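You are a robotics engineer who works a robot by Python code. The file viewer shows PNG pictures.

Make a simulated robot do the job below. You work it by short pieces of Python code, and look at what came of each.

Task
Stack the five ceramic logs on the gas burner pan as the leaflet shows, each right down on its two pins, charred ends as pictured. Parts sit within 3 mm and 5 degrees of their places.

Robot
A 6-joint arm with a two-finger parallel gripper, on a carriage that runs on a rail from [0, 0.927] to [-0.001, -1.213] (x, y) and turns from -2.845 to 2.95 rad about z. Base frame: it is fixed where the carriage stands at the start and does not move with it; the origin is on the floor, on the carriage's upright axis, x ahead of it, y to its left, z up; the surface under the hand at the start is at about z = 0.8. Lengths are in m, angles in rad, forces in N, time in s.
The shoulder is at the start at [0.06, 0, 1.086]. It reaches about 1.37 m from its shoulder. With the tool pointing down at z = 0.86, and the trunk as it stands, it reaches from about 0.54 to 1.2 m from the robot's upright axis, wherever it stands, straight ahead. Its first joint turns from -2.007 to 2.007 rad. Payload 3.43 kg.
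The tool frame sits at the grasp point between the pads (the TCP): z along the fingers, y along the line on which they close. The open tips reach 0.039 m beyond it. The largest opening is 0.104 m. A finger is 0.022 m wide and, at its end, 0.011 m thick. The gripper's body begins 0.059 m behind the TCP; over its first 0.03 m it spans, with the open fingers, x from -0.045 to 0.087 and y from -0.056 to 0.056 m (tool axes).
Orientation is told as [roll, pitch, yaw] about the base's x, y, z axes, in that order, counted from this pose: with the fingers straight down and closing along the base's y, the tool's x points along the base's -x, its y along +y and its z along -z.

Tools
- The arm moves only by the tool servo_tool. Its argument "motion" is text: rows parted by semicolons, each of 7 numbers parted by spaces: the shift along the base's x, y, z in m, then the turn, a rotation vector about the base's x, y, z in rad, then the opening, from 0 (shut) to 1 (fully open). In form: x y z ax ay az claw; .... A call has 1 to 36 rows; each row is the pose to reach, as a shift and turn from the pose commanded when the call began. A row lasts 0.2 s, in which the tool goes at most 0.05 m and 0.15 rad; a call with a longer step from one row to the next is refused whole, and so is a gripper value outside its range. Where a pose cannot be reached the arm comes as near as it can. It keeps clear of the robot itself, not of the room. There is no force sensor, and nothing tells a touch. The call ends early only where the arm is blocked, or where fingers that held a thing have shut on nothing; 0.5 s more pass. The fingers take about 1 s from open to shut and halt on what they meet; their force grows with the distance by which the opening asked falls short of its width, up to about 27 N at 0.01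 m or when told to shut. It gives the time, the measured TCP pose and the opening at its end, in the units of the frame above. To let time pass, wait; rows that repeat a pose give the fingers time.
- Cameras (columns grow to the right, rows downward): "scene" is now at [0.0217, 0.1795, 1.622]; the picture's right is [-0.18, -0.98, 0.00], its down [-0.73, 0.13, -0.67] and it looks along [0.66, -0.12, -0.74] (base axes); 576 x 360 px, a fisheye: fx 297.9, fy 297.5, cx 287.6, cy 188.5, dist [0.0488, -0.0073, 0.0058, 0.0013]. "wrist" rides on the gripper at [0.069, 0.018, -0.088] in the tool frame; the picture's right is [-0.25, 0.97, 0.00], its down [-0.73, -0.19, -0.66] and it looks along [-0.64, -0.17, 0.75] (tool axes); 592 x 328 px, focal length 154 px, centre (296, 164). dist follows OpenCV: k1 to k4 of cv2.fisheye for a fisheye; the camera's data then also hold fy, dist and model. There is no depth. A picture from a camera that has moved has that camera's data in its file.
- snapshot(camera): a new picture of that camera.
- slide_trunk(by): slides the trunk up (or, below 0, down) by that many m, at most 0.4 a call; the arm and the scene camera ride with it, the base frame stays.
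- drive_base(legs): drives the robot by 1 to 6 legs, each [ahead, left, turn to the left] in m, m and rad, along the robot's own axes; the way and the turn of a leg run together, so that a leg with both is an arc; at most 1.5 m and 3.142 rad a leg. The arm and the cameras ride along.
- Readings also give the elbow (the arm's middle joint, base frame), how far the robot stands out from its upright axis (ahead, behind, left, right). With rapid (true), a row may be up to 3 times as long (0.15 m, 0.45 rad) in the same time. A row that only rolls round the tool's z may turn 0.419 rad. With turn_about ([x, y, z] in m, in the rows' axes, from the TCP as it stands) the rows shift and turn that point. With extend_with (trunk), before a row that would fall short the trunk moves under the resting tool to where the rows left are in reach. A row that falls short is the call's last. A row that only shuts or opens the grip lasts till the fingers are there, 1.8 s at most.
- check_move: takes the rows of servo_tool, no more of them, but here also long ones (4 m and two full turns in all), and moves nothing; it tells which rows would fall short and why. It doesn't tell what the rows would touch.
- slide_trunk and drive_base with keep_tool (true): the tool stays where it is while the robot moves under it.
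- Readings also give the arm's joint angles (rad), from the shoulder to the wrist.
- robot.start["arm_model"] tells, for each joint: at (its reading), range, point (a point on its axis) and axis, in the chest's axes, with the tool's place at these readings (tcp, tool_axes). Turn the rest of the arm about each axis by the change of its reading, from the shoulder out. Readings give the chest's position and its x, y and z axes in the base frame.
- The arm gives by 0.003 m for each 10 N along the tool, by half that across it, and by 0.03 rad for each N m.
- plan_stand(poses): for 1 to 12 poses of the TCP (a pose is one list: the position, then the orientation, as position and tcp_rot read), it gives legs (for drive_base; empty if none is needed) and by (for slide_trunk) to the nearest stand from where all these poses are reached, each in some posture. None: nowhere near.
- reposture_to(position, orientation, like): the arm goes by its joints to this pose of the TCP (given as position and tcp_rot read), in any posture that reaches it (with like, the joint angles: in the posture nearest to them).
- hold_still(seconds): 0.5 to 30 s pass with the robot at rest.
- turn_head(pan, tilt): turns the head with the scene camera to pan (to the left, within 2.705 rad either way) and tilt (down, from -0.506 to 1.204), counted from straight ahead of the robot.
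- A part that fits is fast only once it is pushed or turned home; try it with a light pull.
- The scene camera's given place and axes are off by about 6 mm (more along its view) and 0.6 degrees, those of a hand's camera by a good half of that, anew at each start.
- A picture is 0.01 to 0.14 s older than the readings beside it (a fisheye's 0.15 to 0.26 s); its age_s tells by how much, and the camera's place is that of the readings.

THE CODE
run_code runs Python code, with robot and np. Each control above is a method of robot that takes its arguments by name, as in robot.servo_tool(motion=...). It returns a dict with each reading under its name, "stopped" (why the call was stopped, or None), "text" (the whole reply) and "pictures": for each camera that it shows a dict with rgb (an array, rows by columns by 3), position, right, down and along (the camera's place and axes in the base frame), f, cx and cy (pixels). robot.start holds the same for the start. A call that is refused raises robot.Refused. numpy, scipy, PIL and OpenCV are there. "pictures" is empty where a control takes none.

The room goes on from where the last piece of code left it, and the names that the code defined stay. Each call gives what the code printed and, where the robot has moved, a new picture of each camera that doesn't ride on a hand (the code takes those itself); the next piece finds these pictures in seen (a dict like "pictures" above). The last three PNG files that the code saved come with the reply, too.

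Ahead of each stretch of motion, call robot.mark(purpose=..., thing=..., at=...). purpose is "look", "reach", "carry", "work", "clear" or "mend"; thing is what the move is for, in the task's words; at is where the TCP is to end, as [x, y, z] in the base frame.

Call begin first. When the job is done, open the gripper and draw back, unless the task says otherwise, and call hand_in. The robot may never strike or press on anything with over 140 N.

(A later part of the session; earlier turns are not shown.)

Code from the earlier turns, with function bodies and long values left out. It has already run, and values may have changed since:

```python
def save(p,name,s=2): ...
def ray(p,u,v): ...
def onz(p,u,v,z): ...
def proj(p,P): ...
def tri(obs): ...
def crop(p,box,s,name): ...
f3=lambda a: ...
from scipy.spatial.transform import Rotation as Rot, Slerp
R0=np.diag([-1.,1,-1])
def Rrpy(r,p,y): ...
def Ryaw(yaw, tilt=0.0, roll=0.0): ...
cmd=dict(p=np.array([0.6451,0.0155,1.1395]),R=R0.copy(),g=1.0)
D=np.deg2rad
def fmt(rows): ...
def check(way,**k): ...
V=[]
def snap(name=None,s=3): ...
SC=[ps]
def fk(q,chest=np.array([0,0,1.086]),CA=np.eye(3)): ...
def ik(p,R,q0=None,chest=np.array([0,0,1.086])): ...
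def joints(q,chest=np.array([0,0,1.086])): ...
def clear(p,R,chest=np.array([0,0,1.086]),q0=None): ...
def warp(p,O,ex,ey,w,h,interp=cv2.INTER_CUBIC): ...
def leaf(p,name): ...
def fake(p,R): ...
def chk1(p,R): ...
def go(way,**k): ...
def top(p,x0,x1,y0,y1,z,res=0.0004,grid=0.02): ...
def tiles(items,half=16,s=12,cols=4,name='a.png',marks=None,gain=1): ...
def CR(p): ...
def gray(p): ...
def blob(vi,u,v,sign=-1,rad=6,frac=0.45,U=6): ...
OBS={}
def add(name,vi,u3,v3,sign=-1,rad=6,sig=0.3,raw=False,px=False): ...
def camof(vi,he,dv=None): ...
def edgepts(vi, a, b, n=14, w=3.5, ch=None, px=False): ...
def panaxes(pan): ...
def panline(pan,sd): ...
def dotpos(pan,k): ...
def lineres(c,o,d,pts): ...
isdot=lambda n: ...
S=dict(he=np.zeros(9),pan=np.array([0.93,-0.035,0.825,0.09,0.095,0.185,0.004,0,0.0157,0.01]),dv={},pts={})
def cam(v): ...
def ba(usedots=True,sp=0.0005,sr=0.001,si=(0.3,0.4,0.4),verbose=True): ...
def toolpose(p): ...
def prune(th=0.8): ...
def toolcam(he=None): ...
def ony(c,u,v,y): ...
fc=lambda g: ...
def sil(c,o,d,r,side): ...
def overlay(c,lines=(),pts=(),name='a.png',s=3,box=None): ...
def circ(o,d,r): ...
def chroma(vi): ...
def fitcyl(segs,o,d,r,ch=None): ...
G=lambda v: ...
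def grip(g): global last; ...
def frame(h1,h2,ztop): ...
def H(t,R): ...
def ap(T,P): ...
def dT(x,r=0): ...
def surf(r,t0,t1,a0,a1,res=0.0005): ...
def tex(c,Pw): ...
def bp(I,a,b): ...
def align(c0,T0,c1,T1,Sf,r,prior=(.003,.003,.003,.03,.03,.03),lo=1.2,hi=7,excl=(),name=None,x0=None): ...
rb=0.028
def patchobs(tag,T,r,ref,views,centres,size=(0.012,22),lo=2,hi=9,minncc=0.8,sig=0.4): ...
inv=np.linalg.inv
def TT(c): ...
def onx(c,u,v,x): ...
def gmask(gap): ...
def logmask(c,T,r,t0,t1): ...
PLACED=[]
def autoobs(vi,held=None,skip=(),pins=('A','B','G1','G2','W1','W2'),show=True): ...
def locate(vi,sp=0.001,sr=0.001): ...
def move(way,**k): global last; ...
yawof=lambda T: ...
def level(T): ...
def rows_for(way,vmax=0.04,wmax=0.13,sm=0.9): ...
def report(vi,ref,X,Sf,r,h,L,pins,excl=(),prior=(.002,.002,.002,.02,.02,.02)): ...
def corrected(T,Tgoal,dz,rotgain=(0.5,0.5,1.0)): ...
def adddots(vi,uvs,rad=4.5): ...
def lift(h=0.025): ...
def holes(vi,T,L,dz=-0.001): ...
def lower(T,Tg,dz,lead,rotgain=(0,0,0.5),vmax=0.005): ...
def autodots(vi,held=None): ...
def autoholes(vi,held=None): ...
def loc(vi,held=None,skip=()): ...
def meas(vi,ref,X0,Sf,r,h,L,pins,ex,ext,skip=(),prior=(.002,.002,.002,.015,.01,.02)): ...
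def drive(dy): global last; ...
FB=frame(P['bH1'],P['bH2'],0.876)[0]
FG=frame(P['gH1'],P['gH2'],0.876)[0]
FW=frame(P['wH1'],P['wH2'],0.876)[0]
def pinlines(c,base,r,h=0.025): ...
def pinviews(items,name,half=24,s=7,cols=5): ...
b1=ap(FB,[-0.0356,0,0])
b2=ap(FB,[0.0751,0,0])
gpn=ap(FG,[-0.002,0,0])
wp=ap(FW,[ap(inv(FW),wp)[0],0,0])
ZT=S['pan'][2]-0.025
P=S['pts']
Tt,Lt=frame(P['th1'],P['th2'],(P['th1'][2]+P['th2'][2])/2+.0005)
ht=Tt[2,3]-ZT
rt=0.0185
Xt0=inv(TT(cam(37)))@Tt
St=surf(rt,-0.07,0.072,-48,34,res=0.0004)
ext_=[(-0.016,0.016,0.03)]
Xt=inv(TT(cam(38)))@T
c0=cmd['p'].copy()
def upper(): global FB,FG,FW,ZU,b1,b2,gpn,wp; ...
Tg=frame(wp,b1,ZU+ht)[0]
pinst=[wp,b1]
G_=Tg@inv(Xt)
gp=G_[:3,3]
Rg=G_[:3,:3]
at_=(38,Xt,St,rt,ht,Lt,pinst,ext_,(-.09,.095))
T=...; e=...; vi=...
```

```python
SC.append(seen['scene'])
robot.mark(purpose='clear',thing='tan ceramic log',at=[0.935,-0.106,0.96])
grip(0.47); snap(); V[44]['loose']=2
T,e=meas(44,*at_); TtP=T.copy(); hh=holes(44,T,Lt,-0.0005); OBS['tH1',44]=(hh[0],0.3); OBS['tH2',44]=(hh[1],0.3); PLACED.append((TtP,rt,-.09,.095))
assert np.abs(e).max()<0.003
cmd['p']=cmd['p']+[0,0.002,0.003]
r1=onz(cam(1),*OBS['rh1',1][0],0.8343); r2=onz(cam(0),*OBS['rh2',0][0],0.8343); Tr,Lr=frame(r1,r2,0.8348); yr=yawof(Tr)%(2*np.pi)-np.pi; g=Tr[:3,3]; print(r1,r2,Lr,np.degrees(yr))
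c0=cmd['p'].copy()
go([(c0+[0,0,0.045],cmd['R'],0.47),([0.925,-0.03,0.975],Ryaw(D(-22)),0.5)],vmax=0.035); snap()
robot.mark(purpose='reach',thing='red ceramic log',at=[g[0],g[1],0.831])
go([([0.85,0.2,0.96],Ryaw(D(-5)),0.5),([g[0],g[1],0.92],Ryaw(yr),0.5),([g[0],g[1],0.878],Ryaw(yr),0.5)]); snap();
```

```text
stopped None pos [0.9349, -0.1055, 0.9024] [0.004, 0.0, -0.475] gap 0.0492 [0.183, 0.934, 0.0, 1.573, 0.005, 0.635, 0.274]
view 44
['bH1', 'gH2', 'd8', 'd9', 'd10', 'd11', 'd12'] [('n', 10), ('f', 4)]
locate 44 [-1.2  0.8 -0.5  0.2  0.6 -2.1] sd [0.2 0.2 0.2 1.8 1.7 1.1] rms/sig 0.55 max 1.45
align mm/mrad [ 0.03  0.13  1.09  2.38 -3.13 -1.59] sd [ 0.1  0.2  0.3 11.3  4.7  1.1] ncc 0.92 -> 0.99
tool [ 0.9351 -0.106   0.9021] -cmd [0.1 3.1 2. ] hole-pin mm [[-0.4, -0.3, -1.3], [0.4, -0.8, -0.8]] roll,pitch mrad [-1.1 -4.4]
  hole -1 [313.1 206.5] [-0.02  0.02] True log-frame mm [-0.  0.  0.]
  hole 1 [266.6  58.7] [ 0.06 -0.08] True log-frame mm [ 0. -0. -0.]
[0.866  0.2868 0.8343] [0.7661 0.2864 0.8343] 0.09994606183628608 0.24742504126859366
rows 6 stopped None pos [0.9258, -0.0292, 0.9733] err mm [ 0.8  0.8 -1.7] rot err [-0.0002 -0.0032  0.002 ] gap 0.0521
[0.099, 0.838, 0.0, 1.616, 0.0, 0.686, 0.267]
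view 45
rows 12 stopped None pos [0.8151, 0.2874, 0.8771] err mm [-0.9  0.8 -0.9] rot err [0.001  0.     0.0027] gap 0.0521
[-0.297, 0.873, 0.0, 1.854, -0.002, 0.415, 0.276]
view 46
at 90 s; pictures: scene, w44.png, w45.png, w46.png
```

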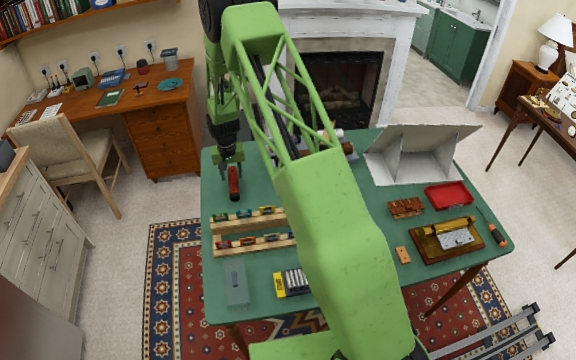

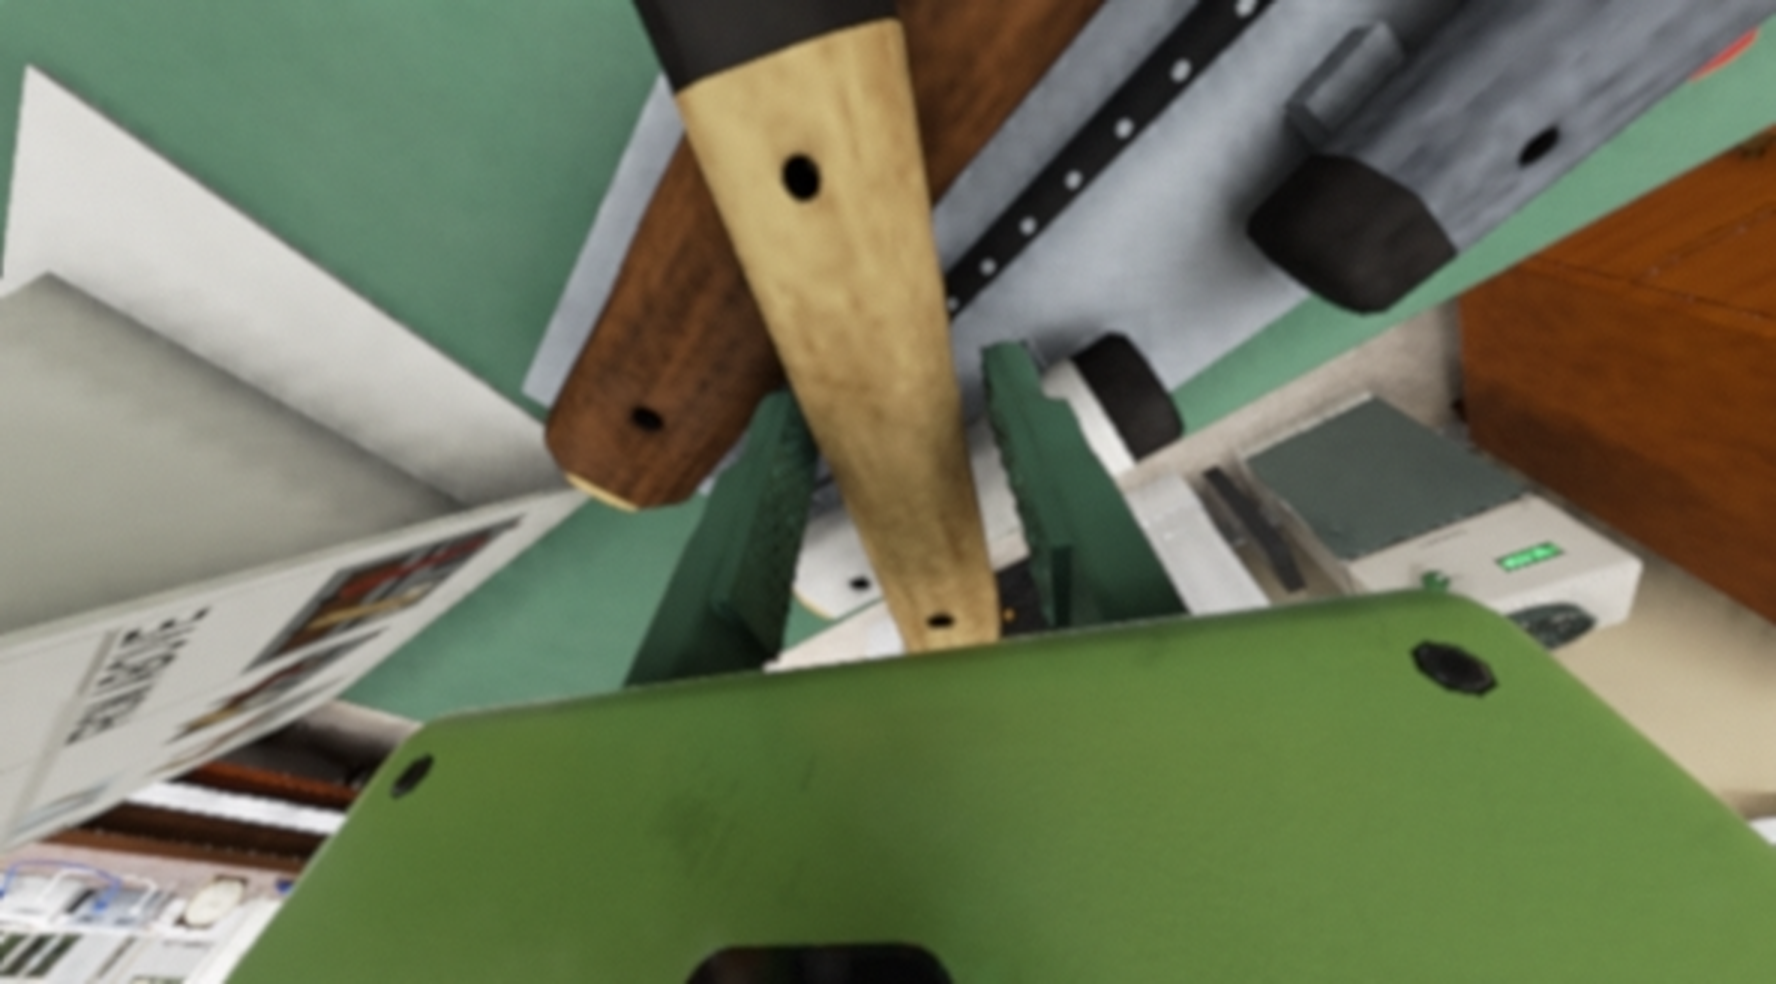

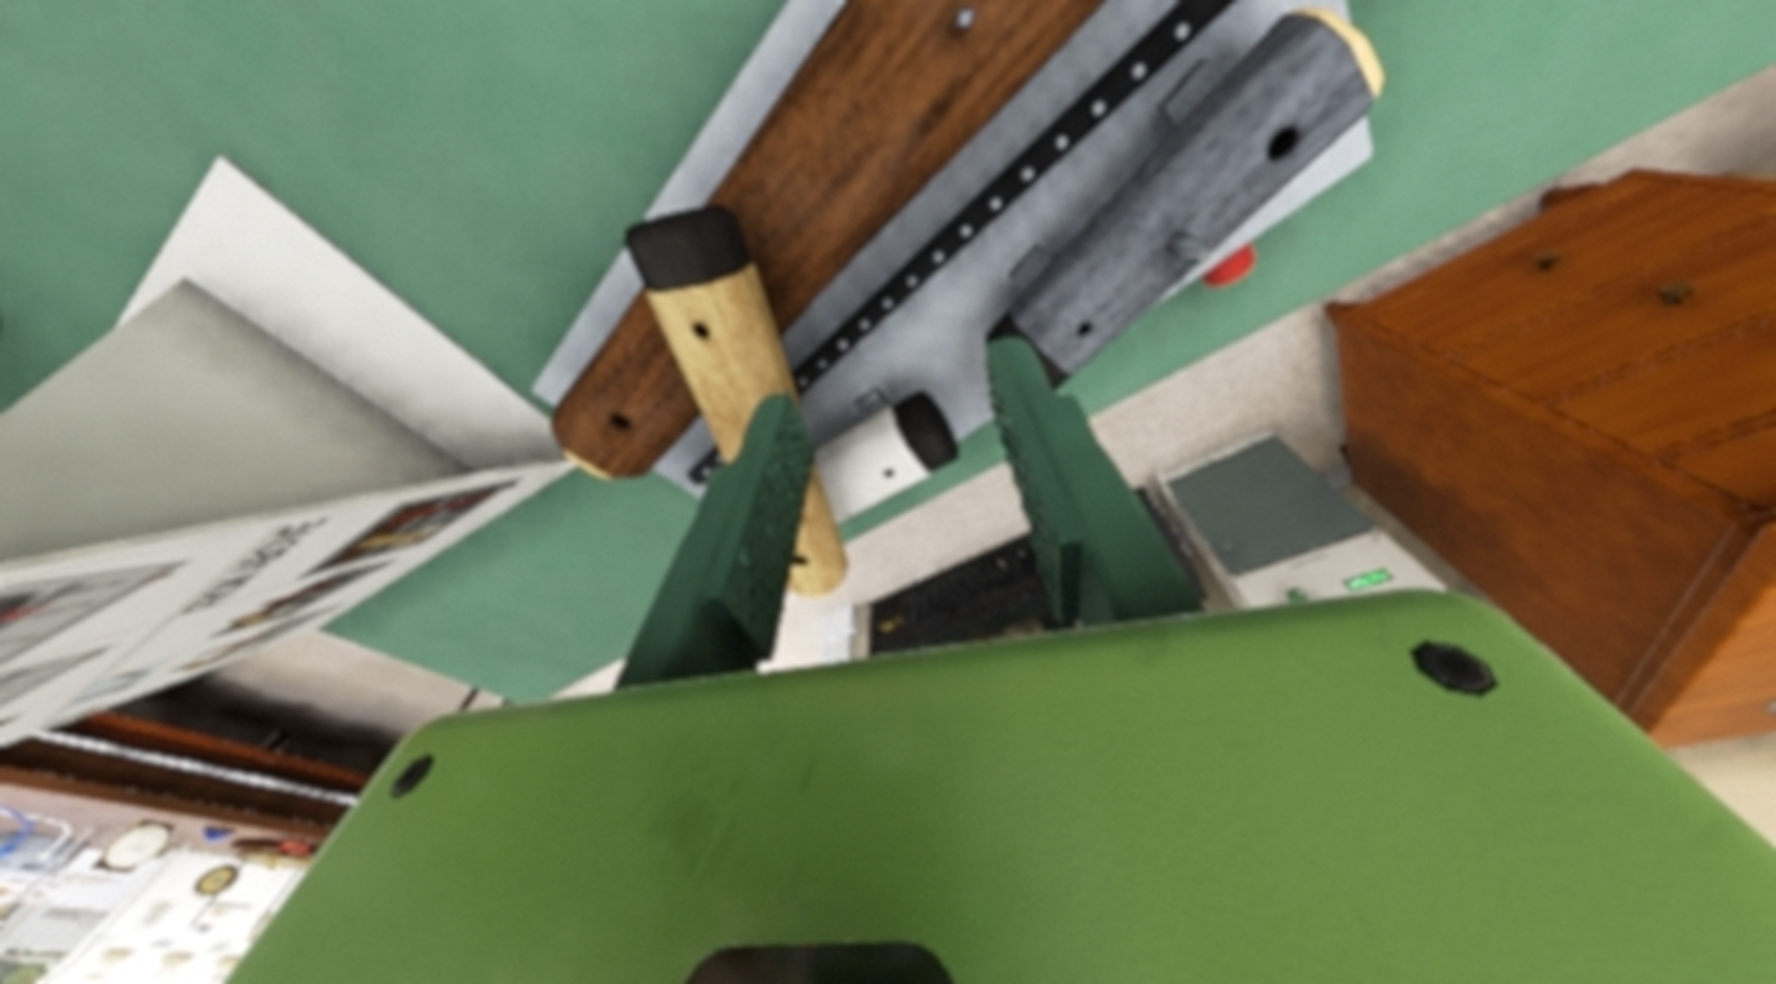

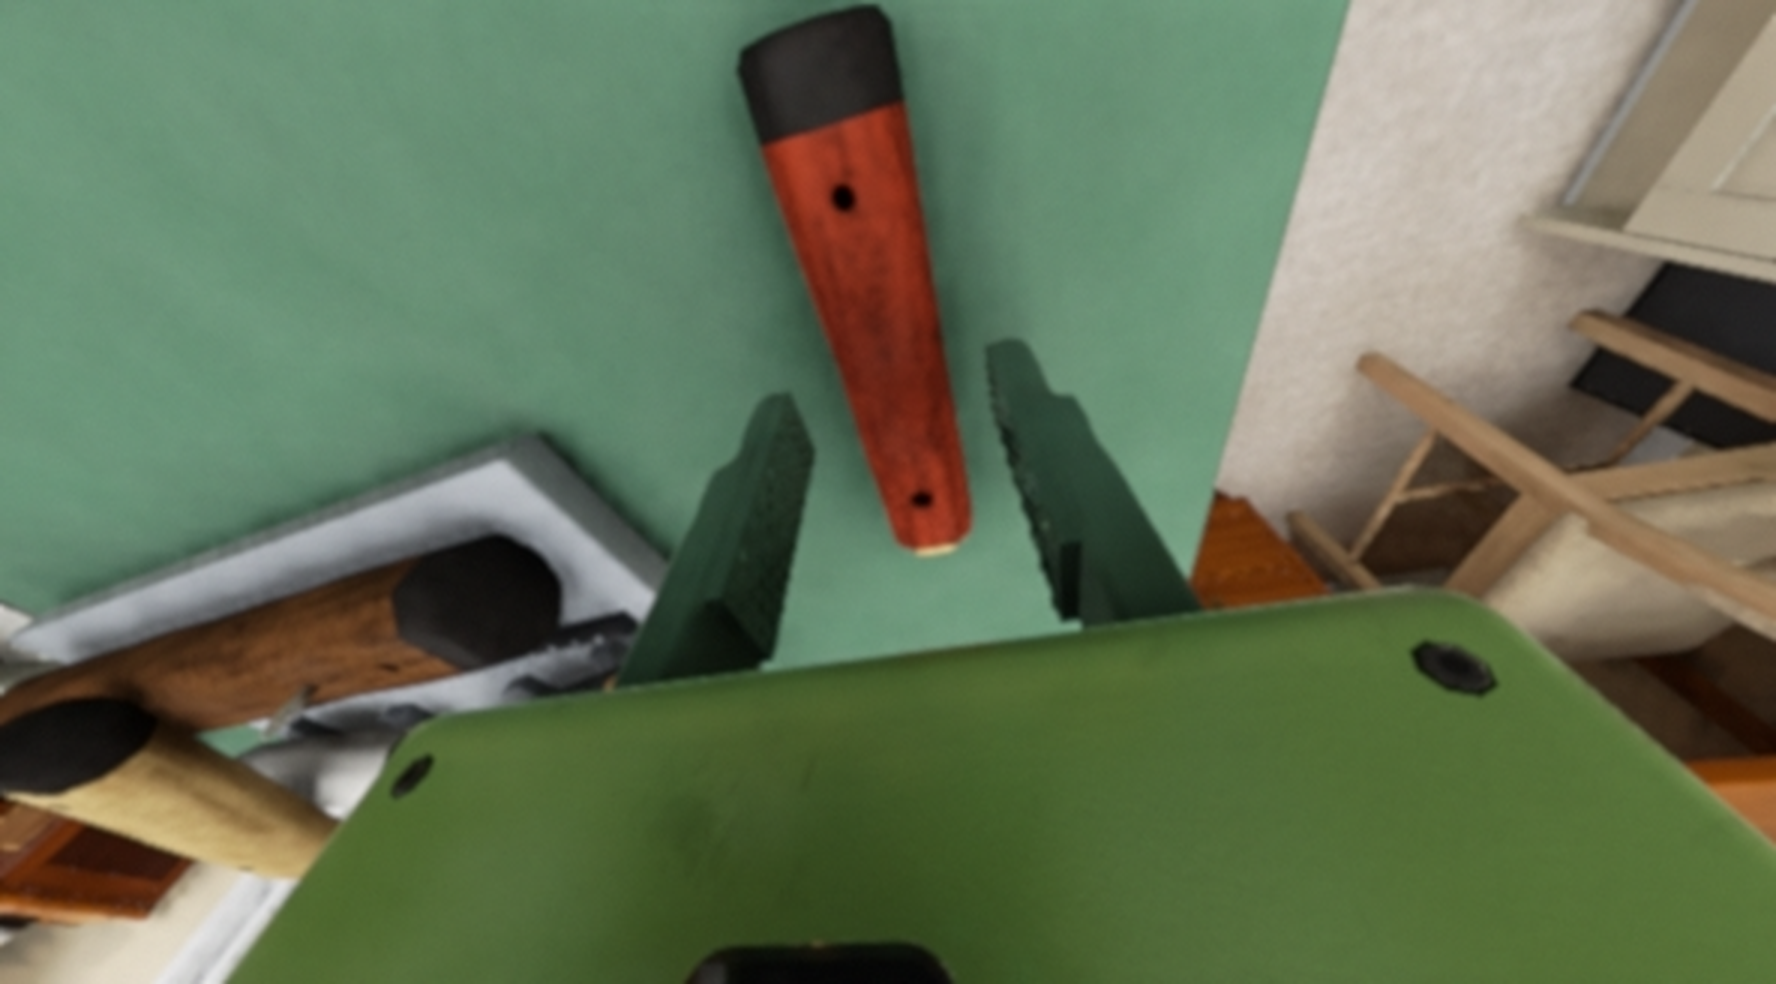

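```python
SC.append(seen['scene'])
loc(45); P=S['pts']
for n,u,v,rad in[('bH1',620,422,6),('gH1',1283,143,9),('gH2',1084,329,5),('wH2',888,472,4),('tH2',701,330,6)]:
    add(n,45,u,v,rad=rad)
    if n in P: print(n,np.round((onz(cam(45),*OBS[n,45][0],P[n][2])-P[n])*1000,1))
pinviews([(45,b2,.002),(45,gpn,.003)],'a.png',cols=2,s=10)
hh=holes(46,Tr,Lr,-0.0005); OBS['rh1',46]=(hh[0],0.3); OBS['rh2',46]=(hh[1],0.3)
z=0.8343; Tr,Lr=frame(onz(cam(46),*hh[0],z),onz(cam(46),*hh[1],z),z+.0005); yr=yawof(Tr)%(2*np.pi)-np.pi
err=cam(46)['t']-cmd['p']; ey=Rot.from_matrix(cam(46)['R']@cmd['R'].T).as_rotvec()[2]; tgt=np.array([*Tr[:2,3],ZT+0.029]); print(Lr,err,ey,tgt)
assert np.linalg.norm((tgt-cam(46)['t'])[:2])<0.005
go([(tgt-err*[1,.7,.7]-[0.001,0,0],Ryaw(yr-ey),0.5)],vmax=0.02); snap(); print(cam(47)['t'],tgt)
hh=holes(47,Tr,Lr,-0.0005); OBS['rh1',47]=(hh[0],0.3); OBS['rh2',47]=(hh[1],0.3)
assert abs(ap(inv(Tr),cam(47)['t'])[1])<0.003
grip(0.0)
robot.mark(purpose='carry',thing='red ceramic log',at=[0.918,0.049,0.903])
lift(); snap();
```

```text
['bH1', 'gH1', 'gH2', 'wH2', 'd1', 'd2', 'd3', 'd4', 'd5', 'd6', 'd7', 'd8', 'd9', 'd10', 'd11', 'd12'] [('n', 10), ('f', 4)]
locate 45 [-0.   0.   0.   0.6 -0.1  0.3] sd [0.2 0.2 0.2 1.  1.  0.7] rms/sig 0.46 max 1.77
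bH1 [-0.1 -0.9  0. ]
gH1 [ 0. -0.  0.]
gH2 [-0.1  0.6  0. ]
wH2 [ 1.2 -0.8  0. ]
  hole -1 [307.5 165.3] [-0.69  0.73] True log-frame mm [-0.9  1.   0. ]
  hole 1 [281.1  65.3] [-0.46  0.23] True log-frame mm [-0.1  0.4  0. ]
0.10080307359438846 [-0.0012  0.0005 -0.0002] 0.002954312029715385 [0.8165 0.2859 0.8308]
rows 5 stopped None pos [0.8162, 0.286, 0.8325] err mm [-0.5  0.5  1.5] rot err [0.     0.     0.0027] gap 0.0521
[-0.293, 0.932, 0.0, 1.848, -0.002, 0.361, 0.283]
view 47
[0.8146 0.2856 0.832 ] [0.8165 0.2859 0.8308]
  hole -1 [311.7 198.9] [-0.39 -1.56] True log-frame mm [ 2.4 -0.1  0. ]
  hole 1 [275.8  80.8] [-1.14 -4.11] True log-frame mm [ 1.9 -0.   0. ]
stopped None pos [0.8162, 0.2859, 0.8322] [0.0, 0.0, -0.002] gap 0.0373 [-0.293, 0.932, 0.0, 1.848, -0.002, 0.361, 0.283]
rows 4 stopped None pos [0.8157, 0.2856, 0.8544] err mm [-1.   0.1 -1.6] rot err [0.     0.     0.0027] gap 0.0373
view 48
at 94 s; pictures: scene, a.png, w47.png, w48.png
```

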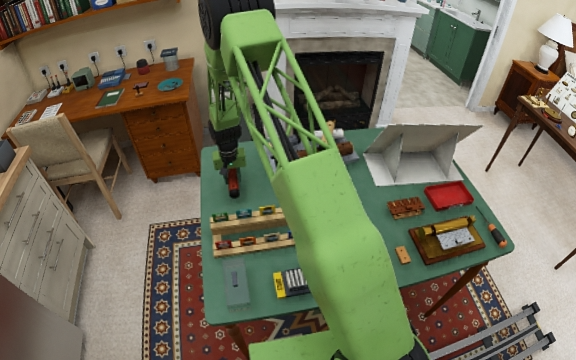

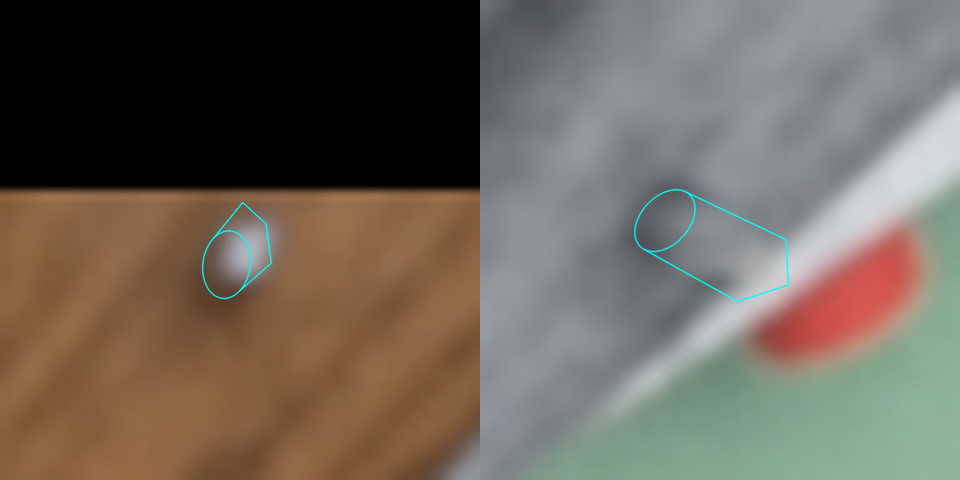

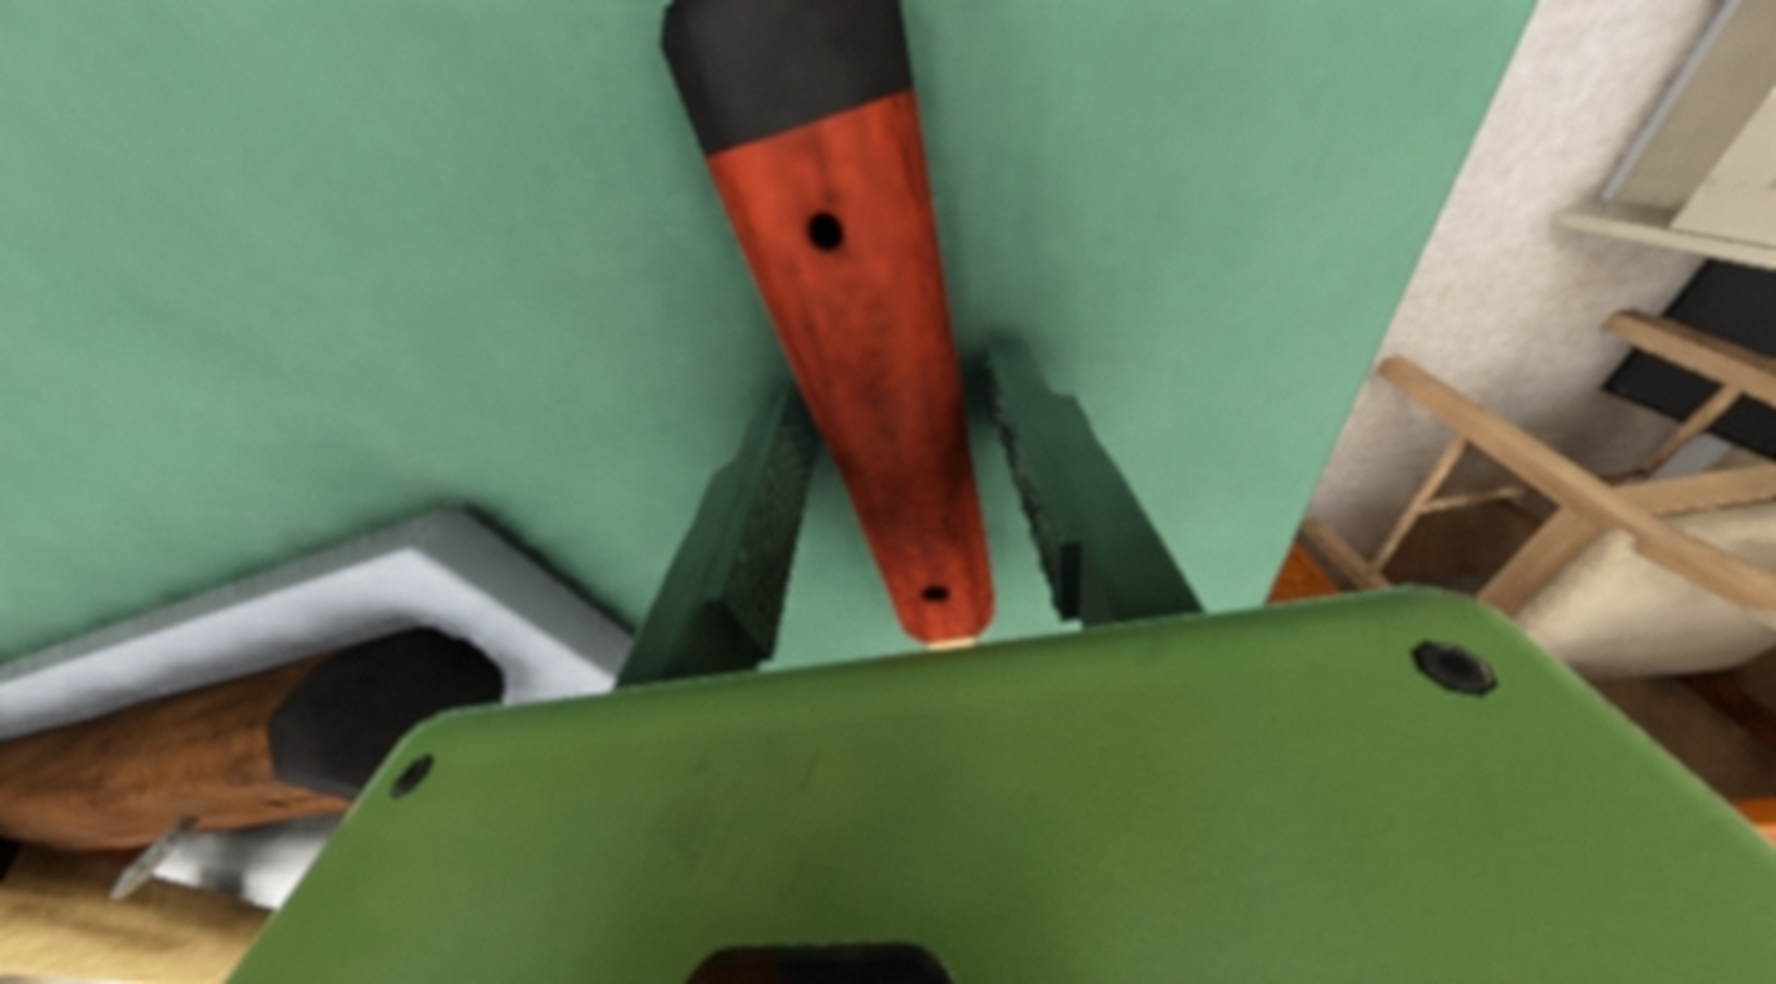

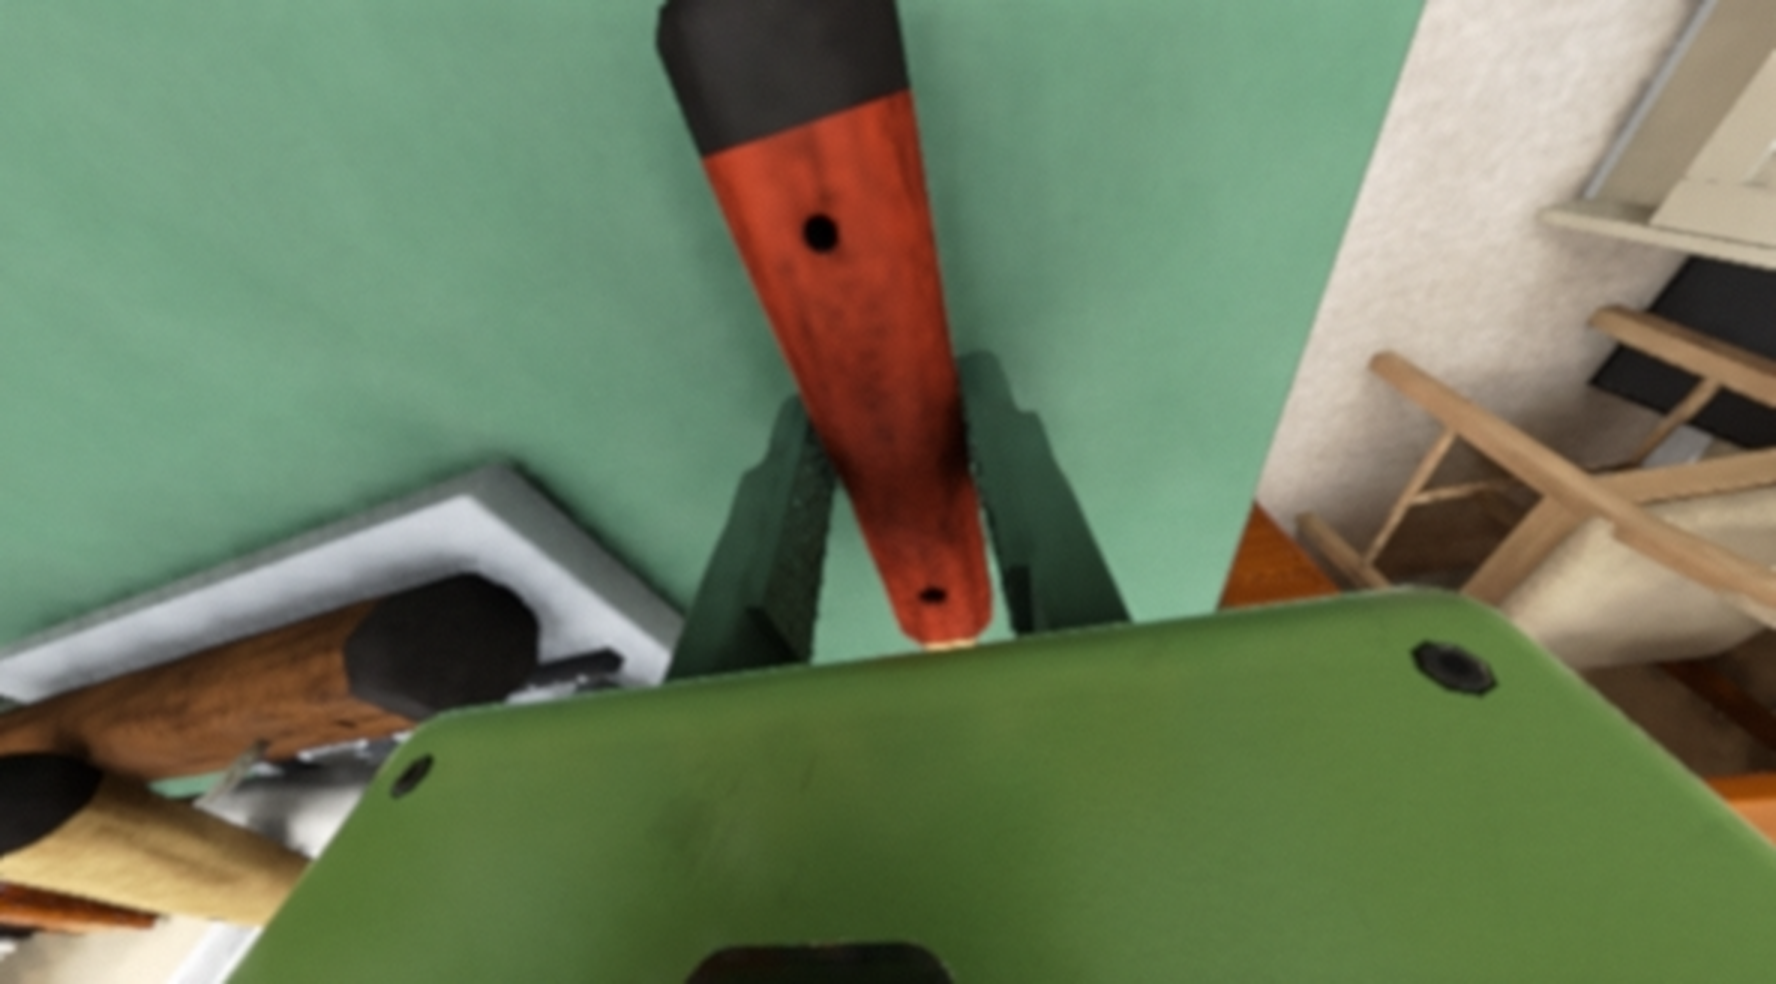

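```python
SC.append(seen['scene'])
for v in(46,47):
    autoobs(v,pins=(),skip=('f','r')+tuple('d%d'%k for k in range(21)))
for k in[('bH1',43),('bH1',44),('bH1',45),('wH2',45)]:
    if k in OBS: OBS[k[0]+'b',k[1]]=OBS.pop(k)
ba(sp=0.0008,verbose=False); P=S['pts']; print(P['rh1'],P['rh2'],P['tH2'],[np.round(S['dv'][v]*1000,1) for v in(46,47)]); upper()
FB2=align(cam(25),FB,cam(45),FB,surf(rb,0.045,0.072,-40,5),rb,prior=(.002,.002,.0002,.003,.001,.003),lo=1.5,hi=8,excl=[(0.06,0.09,0.008)])
FB3=align(cam(31),FB,cam(45),FB,surf(rb,-0.005,0.022,-45,5),rb,prior=(.002,.002,.0002,.003,.001,.003),lo=1.5,hi=8)
FB4=align(cam(18),FB,cam(45),FB,surf(rb,-0.005,0.06,-25,25),rb,prior=(.002,.002,.0002,.003,.001,.003),lo=2,hi=9)
print('b2',b2,'tip',onz(cam(45),*blob(45,f3(964),f3(18),1,5)[0],ZU+0.0195),[ap(F,[0.0751,0,0]) for F in(FB2,FB3,FB4)],'g',gpn)
b2n=b2+[0.0003,-0.0007,0]
Tr,Lr=frame(P['rh1'],P['rh2'],(P['rh1'][2]+P['rh2'][2])/2+.0005); hr=Tr[2,3]-(S['pan'][2]-.025); print(Lr,np.linalg.norm(b2n-gpn),hr)
Xr0=inv(TT(cam(47)))@Tr; Sr=surf(rt,-0.062,0.07,-48,34,res=0.0004)
T=align(cam(47),Tr,cam(48),TT(cam(48))@Xr0,Sr,rt,excl=ext_,prior=(.002,.002,.001,.02,.005,.01)); holes(48,T,Lr,-0.0005); Xr=inv(TT(cam(48)))@T
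HH=hr; Tg=frame(gpn,b2n,ZU+hr)[0]; pinsr=[gpn,b2n]
G_=Tg@inv(Xr); gp=G_[:3,3]; Rg=G_[:3,:3]; print(gp,Rot.from_matrix(Rg@R0).as_euler('xyz'))
assert np.abs(Rot.from_matrix(Rg@R0).as_euler('xyz')[:2]).max()<0.04
c0=cmd['p'].copy()
go([(c0+[0.005,-0.015,0.06],cmd['R'],0),([0.845,0.21,0.958],Ryaw(D(6)),0),([gp[0],gp[1],0.958],Rg,0),([gp[0],gp[1],gp[2]+0.033],Rg,0)],vmax=0.03); snap(); V[49]['loose']=2
ar=(48,Xr,Sr,rt,hr,Lr,pinsr,ext_,(-.08,.087))
T,e=meas(49,*ar)
```

```text
view 46 ['rh1', 'rh2'] [('n', 10), ('l', 7)]
view 47 ['rh1', 'rh2'] [('n', 10), ('l', 6)]
[0.8654 0.2862 0.8347] [0.7652 0.2863 0.8345] [ 0.8829 -0.0794  0.9079] [array([-0.8,  0.2, -0.7,  0.3,  0.1, -0.3]), array([ 1. ,  0.3,  0.2, -0. ,  0. ,  0.1])]
align mm/mrad [ 0.33 -1.3   0.02 -0.34 -0.04 -0.53] sd [0.3 0.2 0.2 3.1 1.  3.1] ncc 0.63 -> 0.94
align mm/mrad [ -0.78  -2.66   0.19 -60.44  -0.01   0.23] sd [ 0.3  1.1  0.5 41.8  1.   3. ] ncc 0.63 -> 0.78
align mm/mrad [-0.73 -0.07 -0.01  0.2  -0.02 -0.67] sd [0.1 0.1 0.2 3.  1.  2.2] ncc 0.94 -> 0.95
b2 [0.8707 0.0319 0.8765] tip [0.871  0.0311 0.896 ] [array([0.872 , 0.0323, 0.8765]), array([0.8717, 0.0312, 0.8766]), array([0.8709, 0.0311, 0.8765])] g [0.9652 0.0673 0.8765]
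0.10019611389456907 0.10092921753308128 0.033180661260471034
align mm/mrad [ 0.03  0.62  0.51 -2.87  0.64  0.95] sd [ 0.1  0.2  0.2 11.7  2.7  0.9] ncc 0.91 -> 1.00
  hole -1 [310.6 197.9] [-0.05  0.09] True log-frame mm [-0.1  0.1  0. ]
  hole 1 [273.1  77.3] [ 0.01 -0.07] True log-frame mm [ 0. -0. -0.]
[0.9183 0.0496 0.9063] [-0.0044  0.0008  0.3632]
rows 14 stopped None pos [0.9179, 0.0511, 0.941] err mm [-0.4  1.5  1.7] rot err [ 0.0011  0.0038 -0.0052] gap 0.0373
[0.007, 0.859, 0.0, 1.662, -0.003, 0.623, -0.379]
view 49
['bH1', 'bH2', 'wH2', 'd0', 'd1', 'd2', 'd8', 'd9', 'd10', 'd11', 'd12', 'd13', 'd14', 'd15'] [('l', 10), ('r', 2)]
locate 49 [-0.1  0.8 -0.5 -0.3  0.6 -0.4] sd [0.2 0.2 0.2 1.5 1.8 0.9] rms/sig 1.49 max 6.12
align mm/mrad [-0.   -0.   -0.06  2.32 -0.43  0.77] sd [ 0.1  0.2  0.2 10.5  2.9  0.9] ncc 0.99 -> 0.99
tool [0.9172 0.0505 0.9401] -cmd [-1.1  1.   0.9] hole-pin mm [[-1.4, 0.7, 33.7], [-0.9, 1.2, 33.8]] roll,pitch mrad [ 0.9 -1. ]
at 97 s; pictures: scene, w49.png
```

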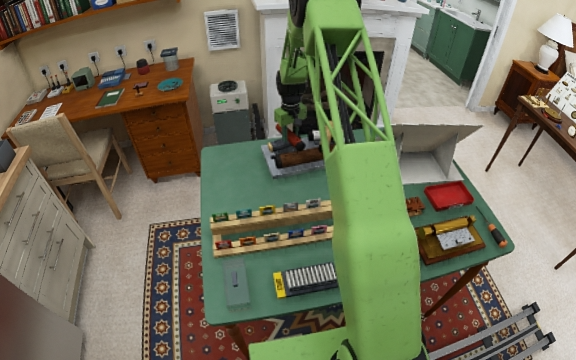

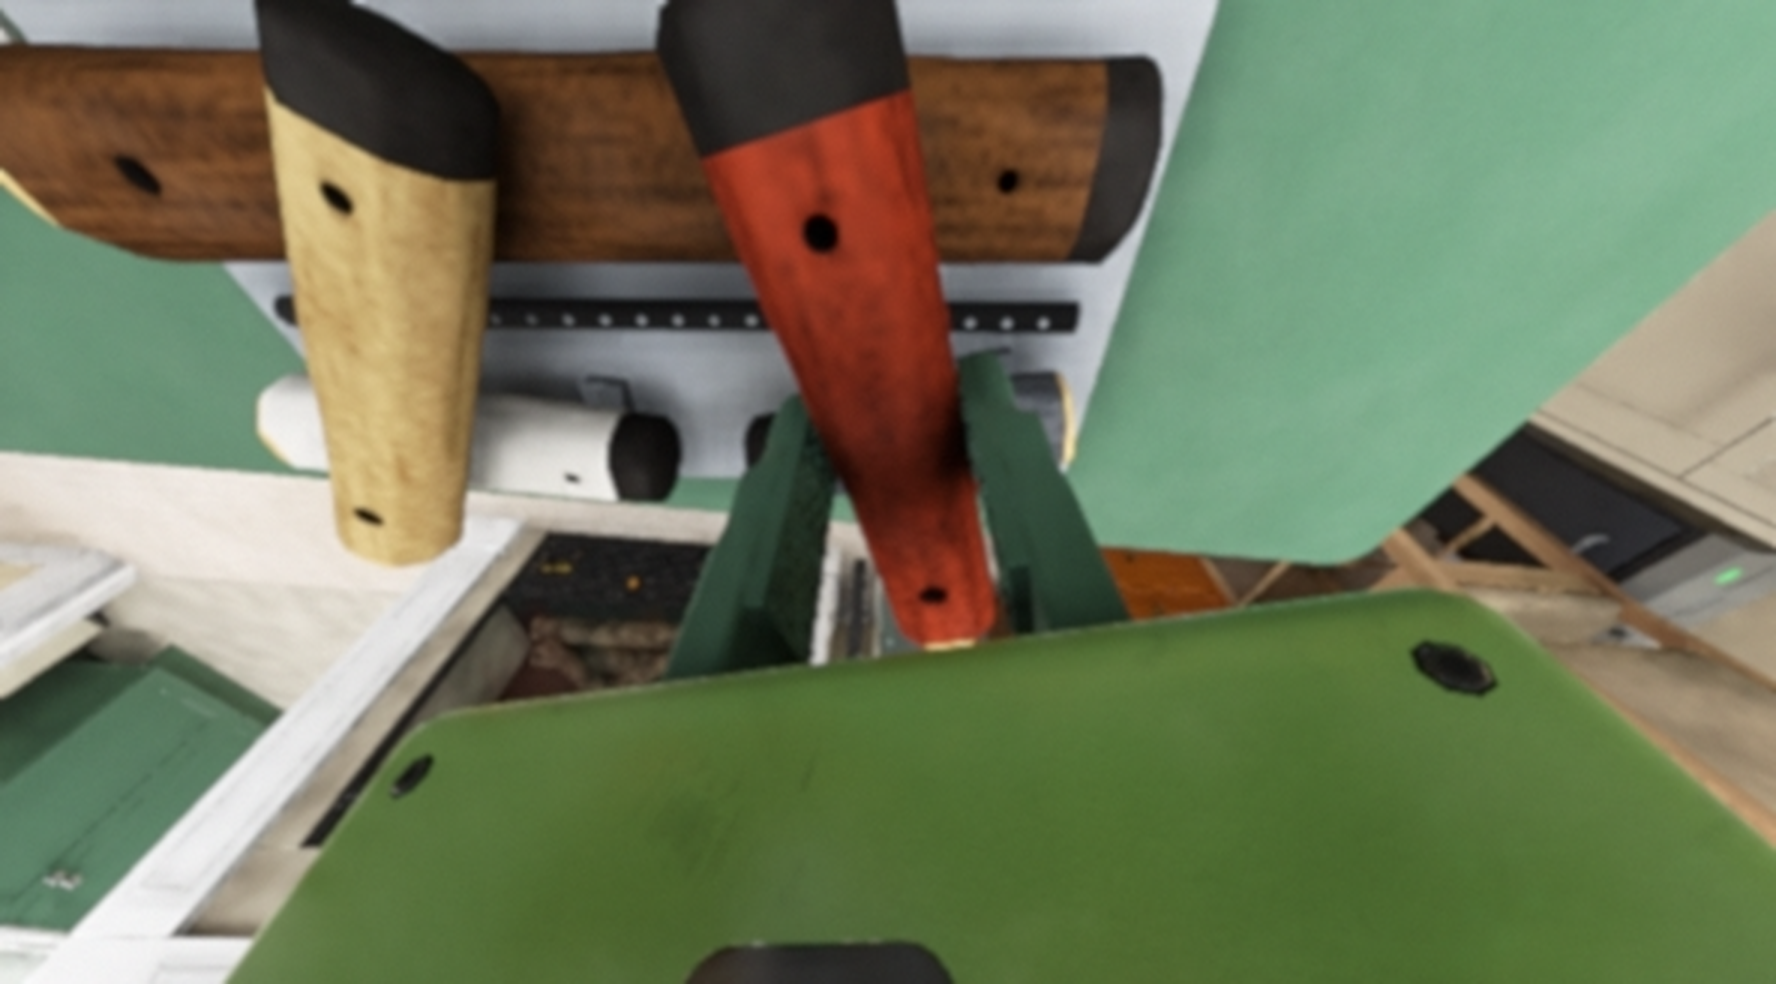

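```python
SC.append(seen['scene'])
def meas2(vi,ref,X0,Sf,r,h,L,pins,ex,ext):
    loc(vi,(TT(cam(vi))@X0,r,*ext),('r',))
    keep={n:OBS.pop((n,vi))[0] for n in('bH1','bH2','wH2','d15','d14') if (n,vi) in OBS}; locate(vi)
    for n in('bH1','bH2'):
        if n in keep: print(n,'now',np.round((onz(cam(vi),*keep[n],P[n][2])-P[n])*1000,1))
    return report(vi,ref,X0,Sf,r,h,L,pins,ex,(.002,.002,.002,.015,.01,.02))
T,e=meas2(49,*ar)
assert np.abs(e[:,:2]).max()<0.003
vi=lower(T,Tg,0.0125,0.008,(0,0,0.5),vmax=0.0045); V[vi]['loose']=2; T,e=meas2(vi,*ar)
if e[:,2].max()<0.0142 and np.abs(e[:,:2]).max()<0.002:
    vi=lower(T,Tg,-0.0016,0.005,(0,0,0)); V[vi]['loose']=2; T,e=meas2(vi,*ar)
```

```text
['bH1', 'bH2', 'wH2', 'd0', 'd1', 'd2', 'd8', 'd9', 'd10', 'd11', 'd12', 'd13', 'd14', 'd15'] [('l', 9)]
locate 49 [-0.   0.4 -0.5  2.1  1.1 -0.1] sd [0.2 0.2 0.2 1.6 1.9 0.9] rms/sig 0.75 max 2.29
locate 49 [-0.1  0.5 -0.3  0.8  0.4 -0.5] sd [0.2 0.3 0.2 1.8 2.  1.2] rms/sig 0.36 max 0.89
bH1 now [-0.1 -0.9  0. ]
bH2 now [-0.  -0.7  0. ]
align mm/mrad [-0.   -0.   -0.06  2.32 -0.43  0.77] sd [ 0.1  0.2  0.2 10.5  2.9  0.9] ncc 0.99 -> 0.99
tool [0.9171 0.0503 0.9403] -cmd [-1.2  0.7  1. ] hole-pin mm [[-1.5, 0.5, 34.0], [-0.9, 1.0, 34.0]] roll,pitch mrad [-0.1 -0.4]
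step [  1.2  -0.8 -21.5]
rows 7 stopped None pos [0.9189, 0.0499, 0.9182] err mm [-0.7  1.1  0.4] rot err [ 0.0004  0.0057 -0.0066] gap 0.0373
[0.009, 0.885, 0.0, 1.66, -0.005, 0.6, -0.379]
view 50
['bH2', 'wH2', 'd0', 'd1', 'd8', 'd9', 'd10', 'd11', 'd12', 'd13', 'd14', 'd15'] [('l', 8)]
locate 50 [-1.1  0.4  0.1  0.7  0.9 -0. ] sd [0.2 0.2 0.2 1.5 1.9 1. ] rms/sig 0.80 max 2.84
locate 50 [-1.   0.3  0.2  0.9  0.4 -0.6] sd [0.2 0.2 0.2 1.7 1.9 1.2] rms/sig 0.33 max 0.75
bH2 now [ 0.2 -0.5  0. ]
align mm/mrad [-0.   -0.01 -0.05  2.21 -0.53  0.77] sd [ 0.1  0.2  0.2 10.5  2.9  0.9] ncc 0.99 -> 0.99
tool [0.9191 0.0493 0.918 ] -cmd [-0.4  0.5  0.2] hole-pin mm [[0.4, -0.5, 11.6], [1.0, 0.1, 11.8]] roll,pitch mrad [-0.8 -2.7]
step [ -0.7   0.2 -13.3]
rows 5 stopped None pos [0.9188, 0.0506, 0.905] err mm [-0.1  1.6  0.5] rot err [ 0.0011  0.0038 -0.0056] gap 0.0373
[0.007, 0.899, 0.0, 1.662, -0.005, 0.581, -0.379]
view 51
['bH2', 'wH2', 'd0', 'd1', 'd7', 'd8', 'd9', 'd10', 'd11', 'd12', 'd13', 'd14', 'd15'] [('l', 5)]
locate 51 [-0.2 -0.   0.4 -0.   0.4  1.1] sd [0.2 0.2 0.2 1.4 1.9 1. ] rms/sig 0.82 max 3.36
locate 51 [-0.1 -0.1  0.4  0.4 -0.   0.7] sd [0.2 0.2 0.2 1.6 2.  1.2] rms/sig 0.25 max 0.50
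bH2 now [ 0.3 -0.2  0. ]
align mm/mrad [ 0.02 -0.03  0.01  1.16 -1.8   0.79] sd [ 0.1  0.2  0.2 10.3  3.   0.9] ncc 0.99 -> 0.99
tool [0.9186 0.0504 0.9054] -cmd [-0.3  1.4  0.9] hole-pin mm [[-0.1, 0.7, -0.9], [0.5, 1.1, -0.8]] roll,pitch mrad [-1.3 -0.8]
at 100 s; pictures: scene, w50.png, w51.png
```

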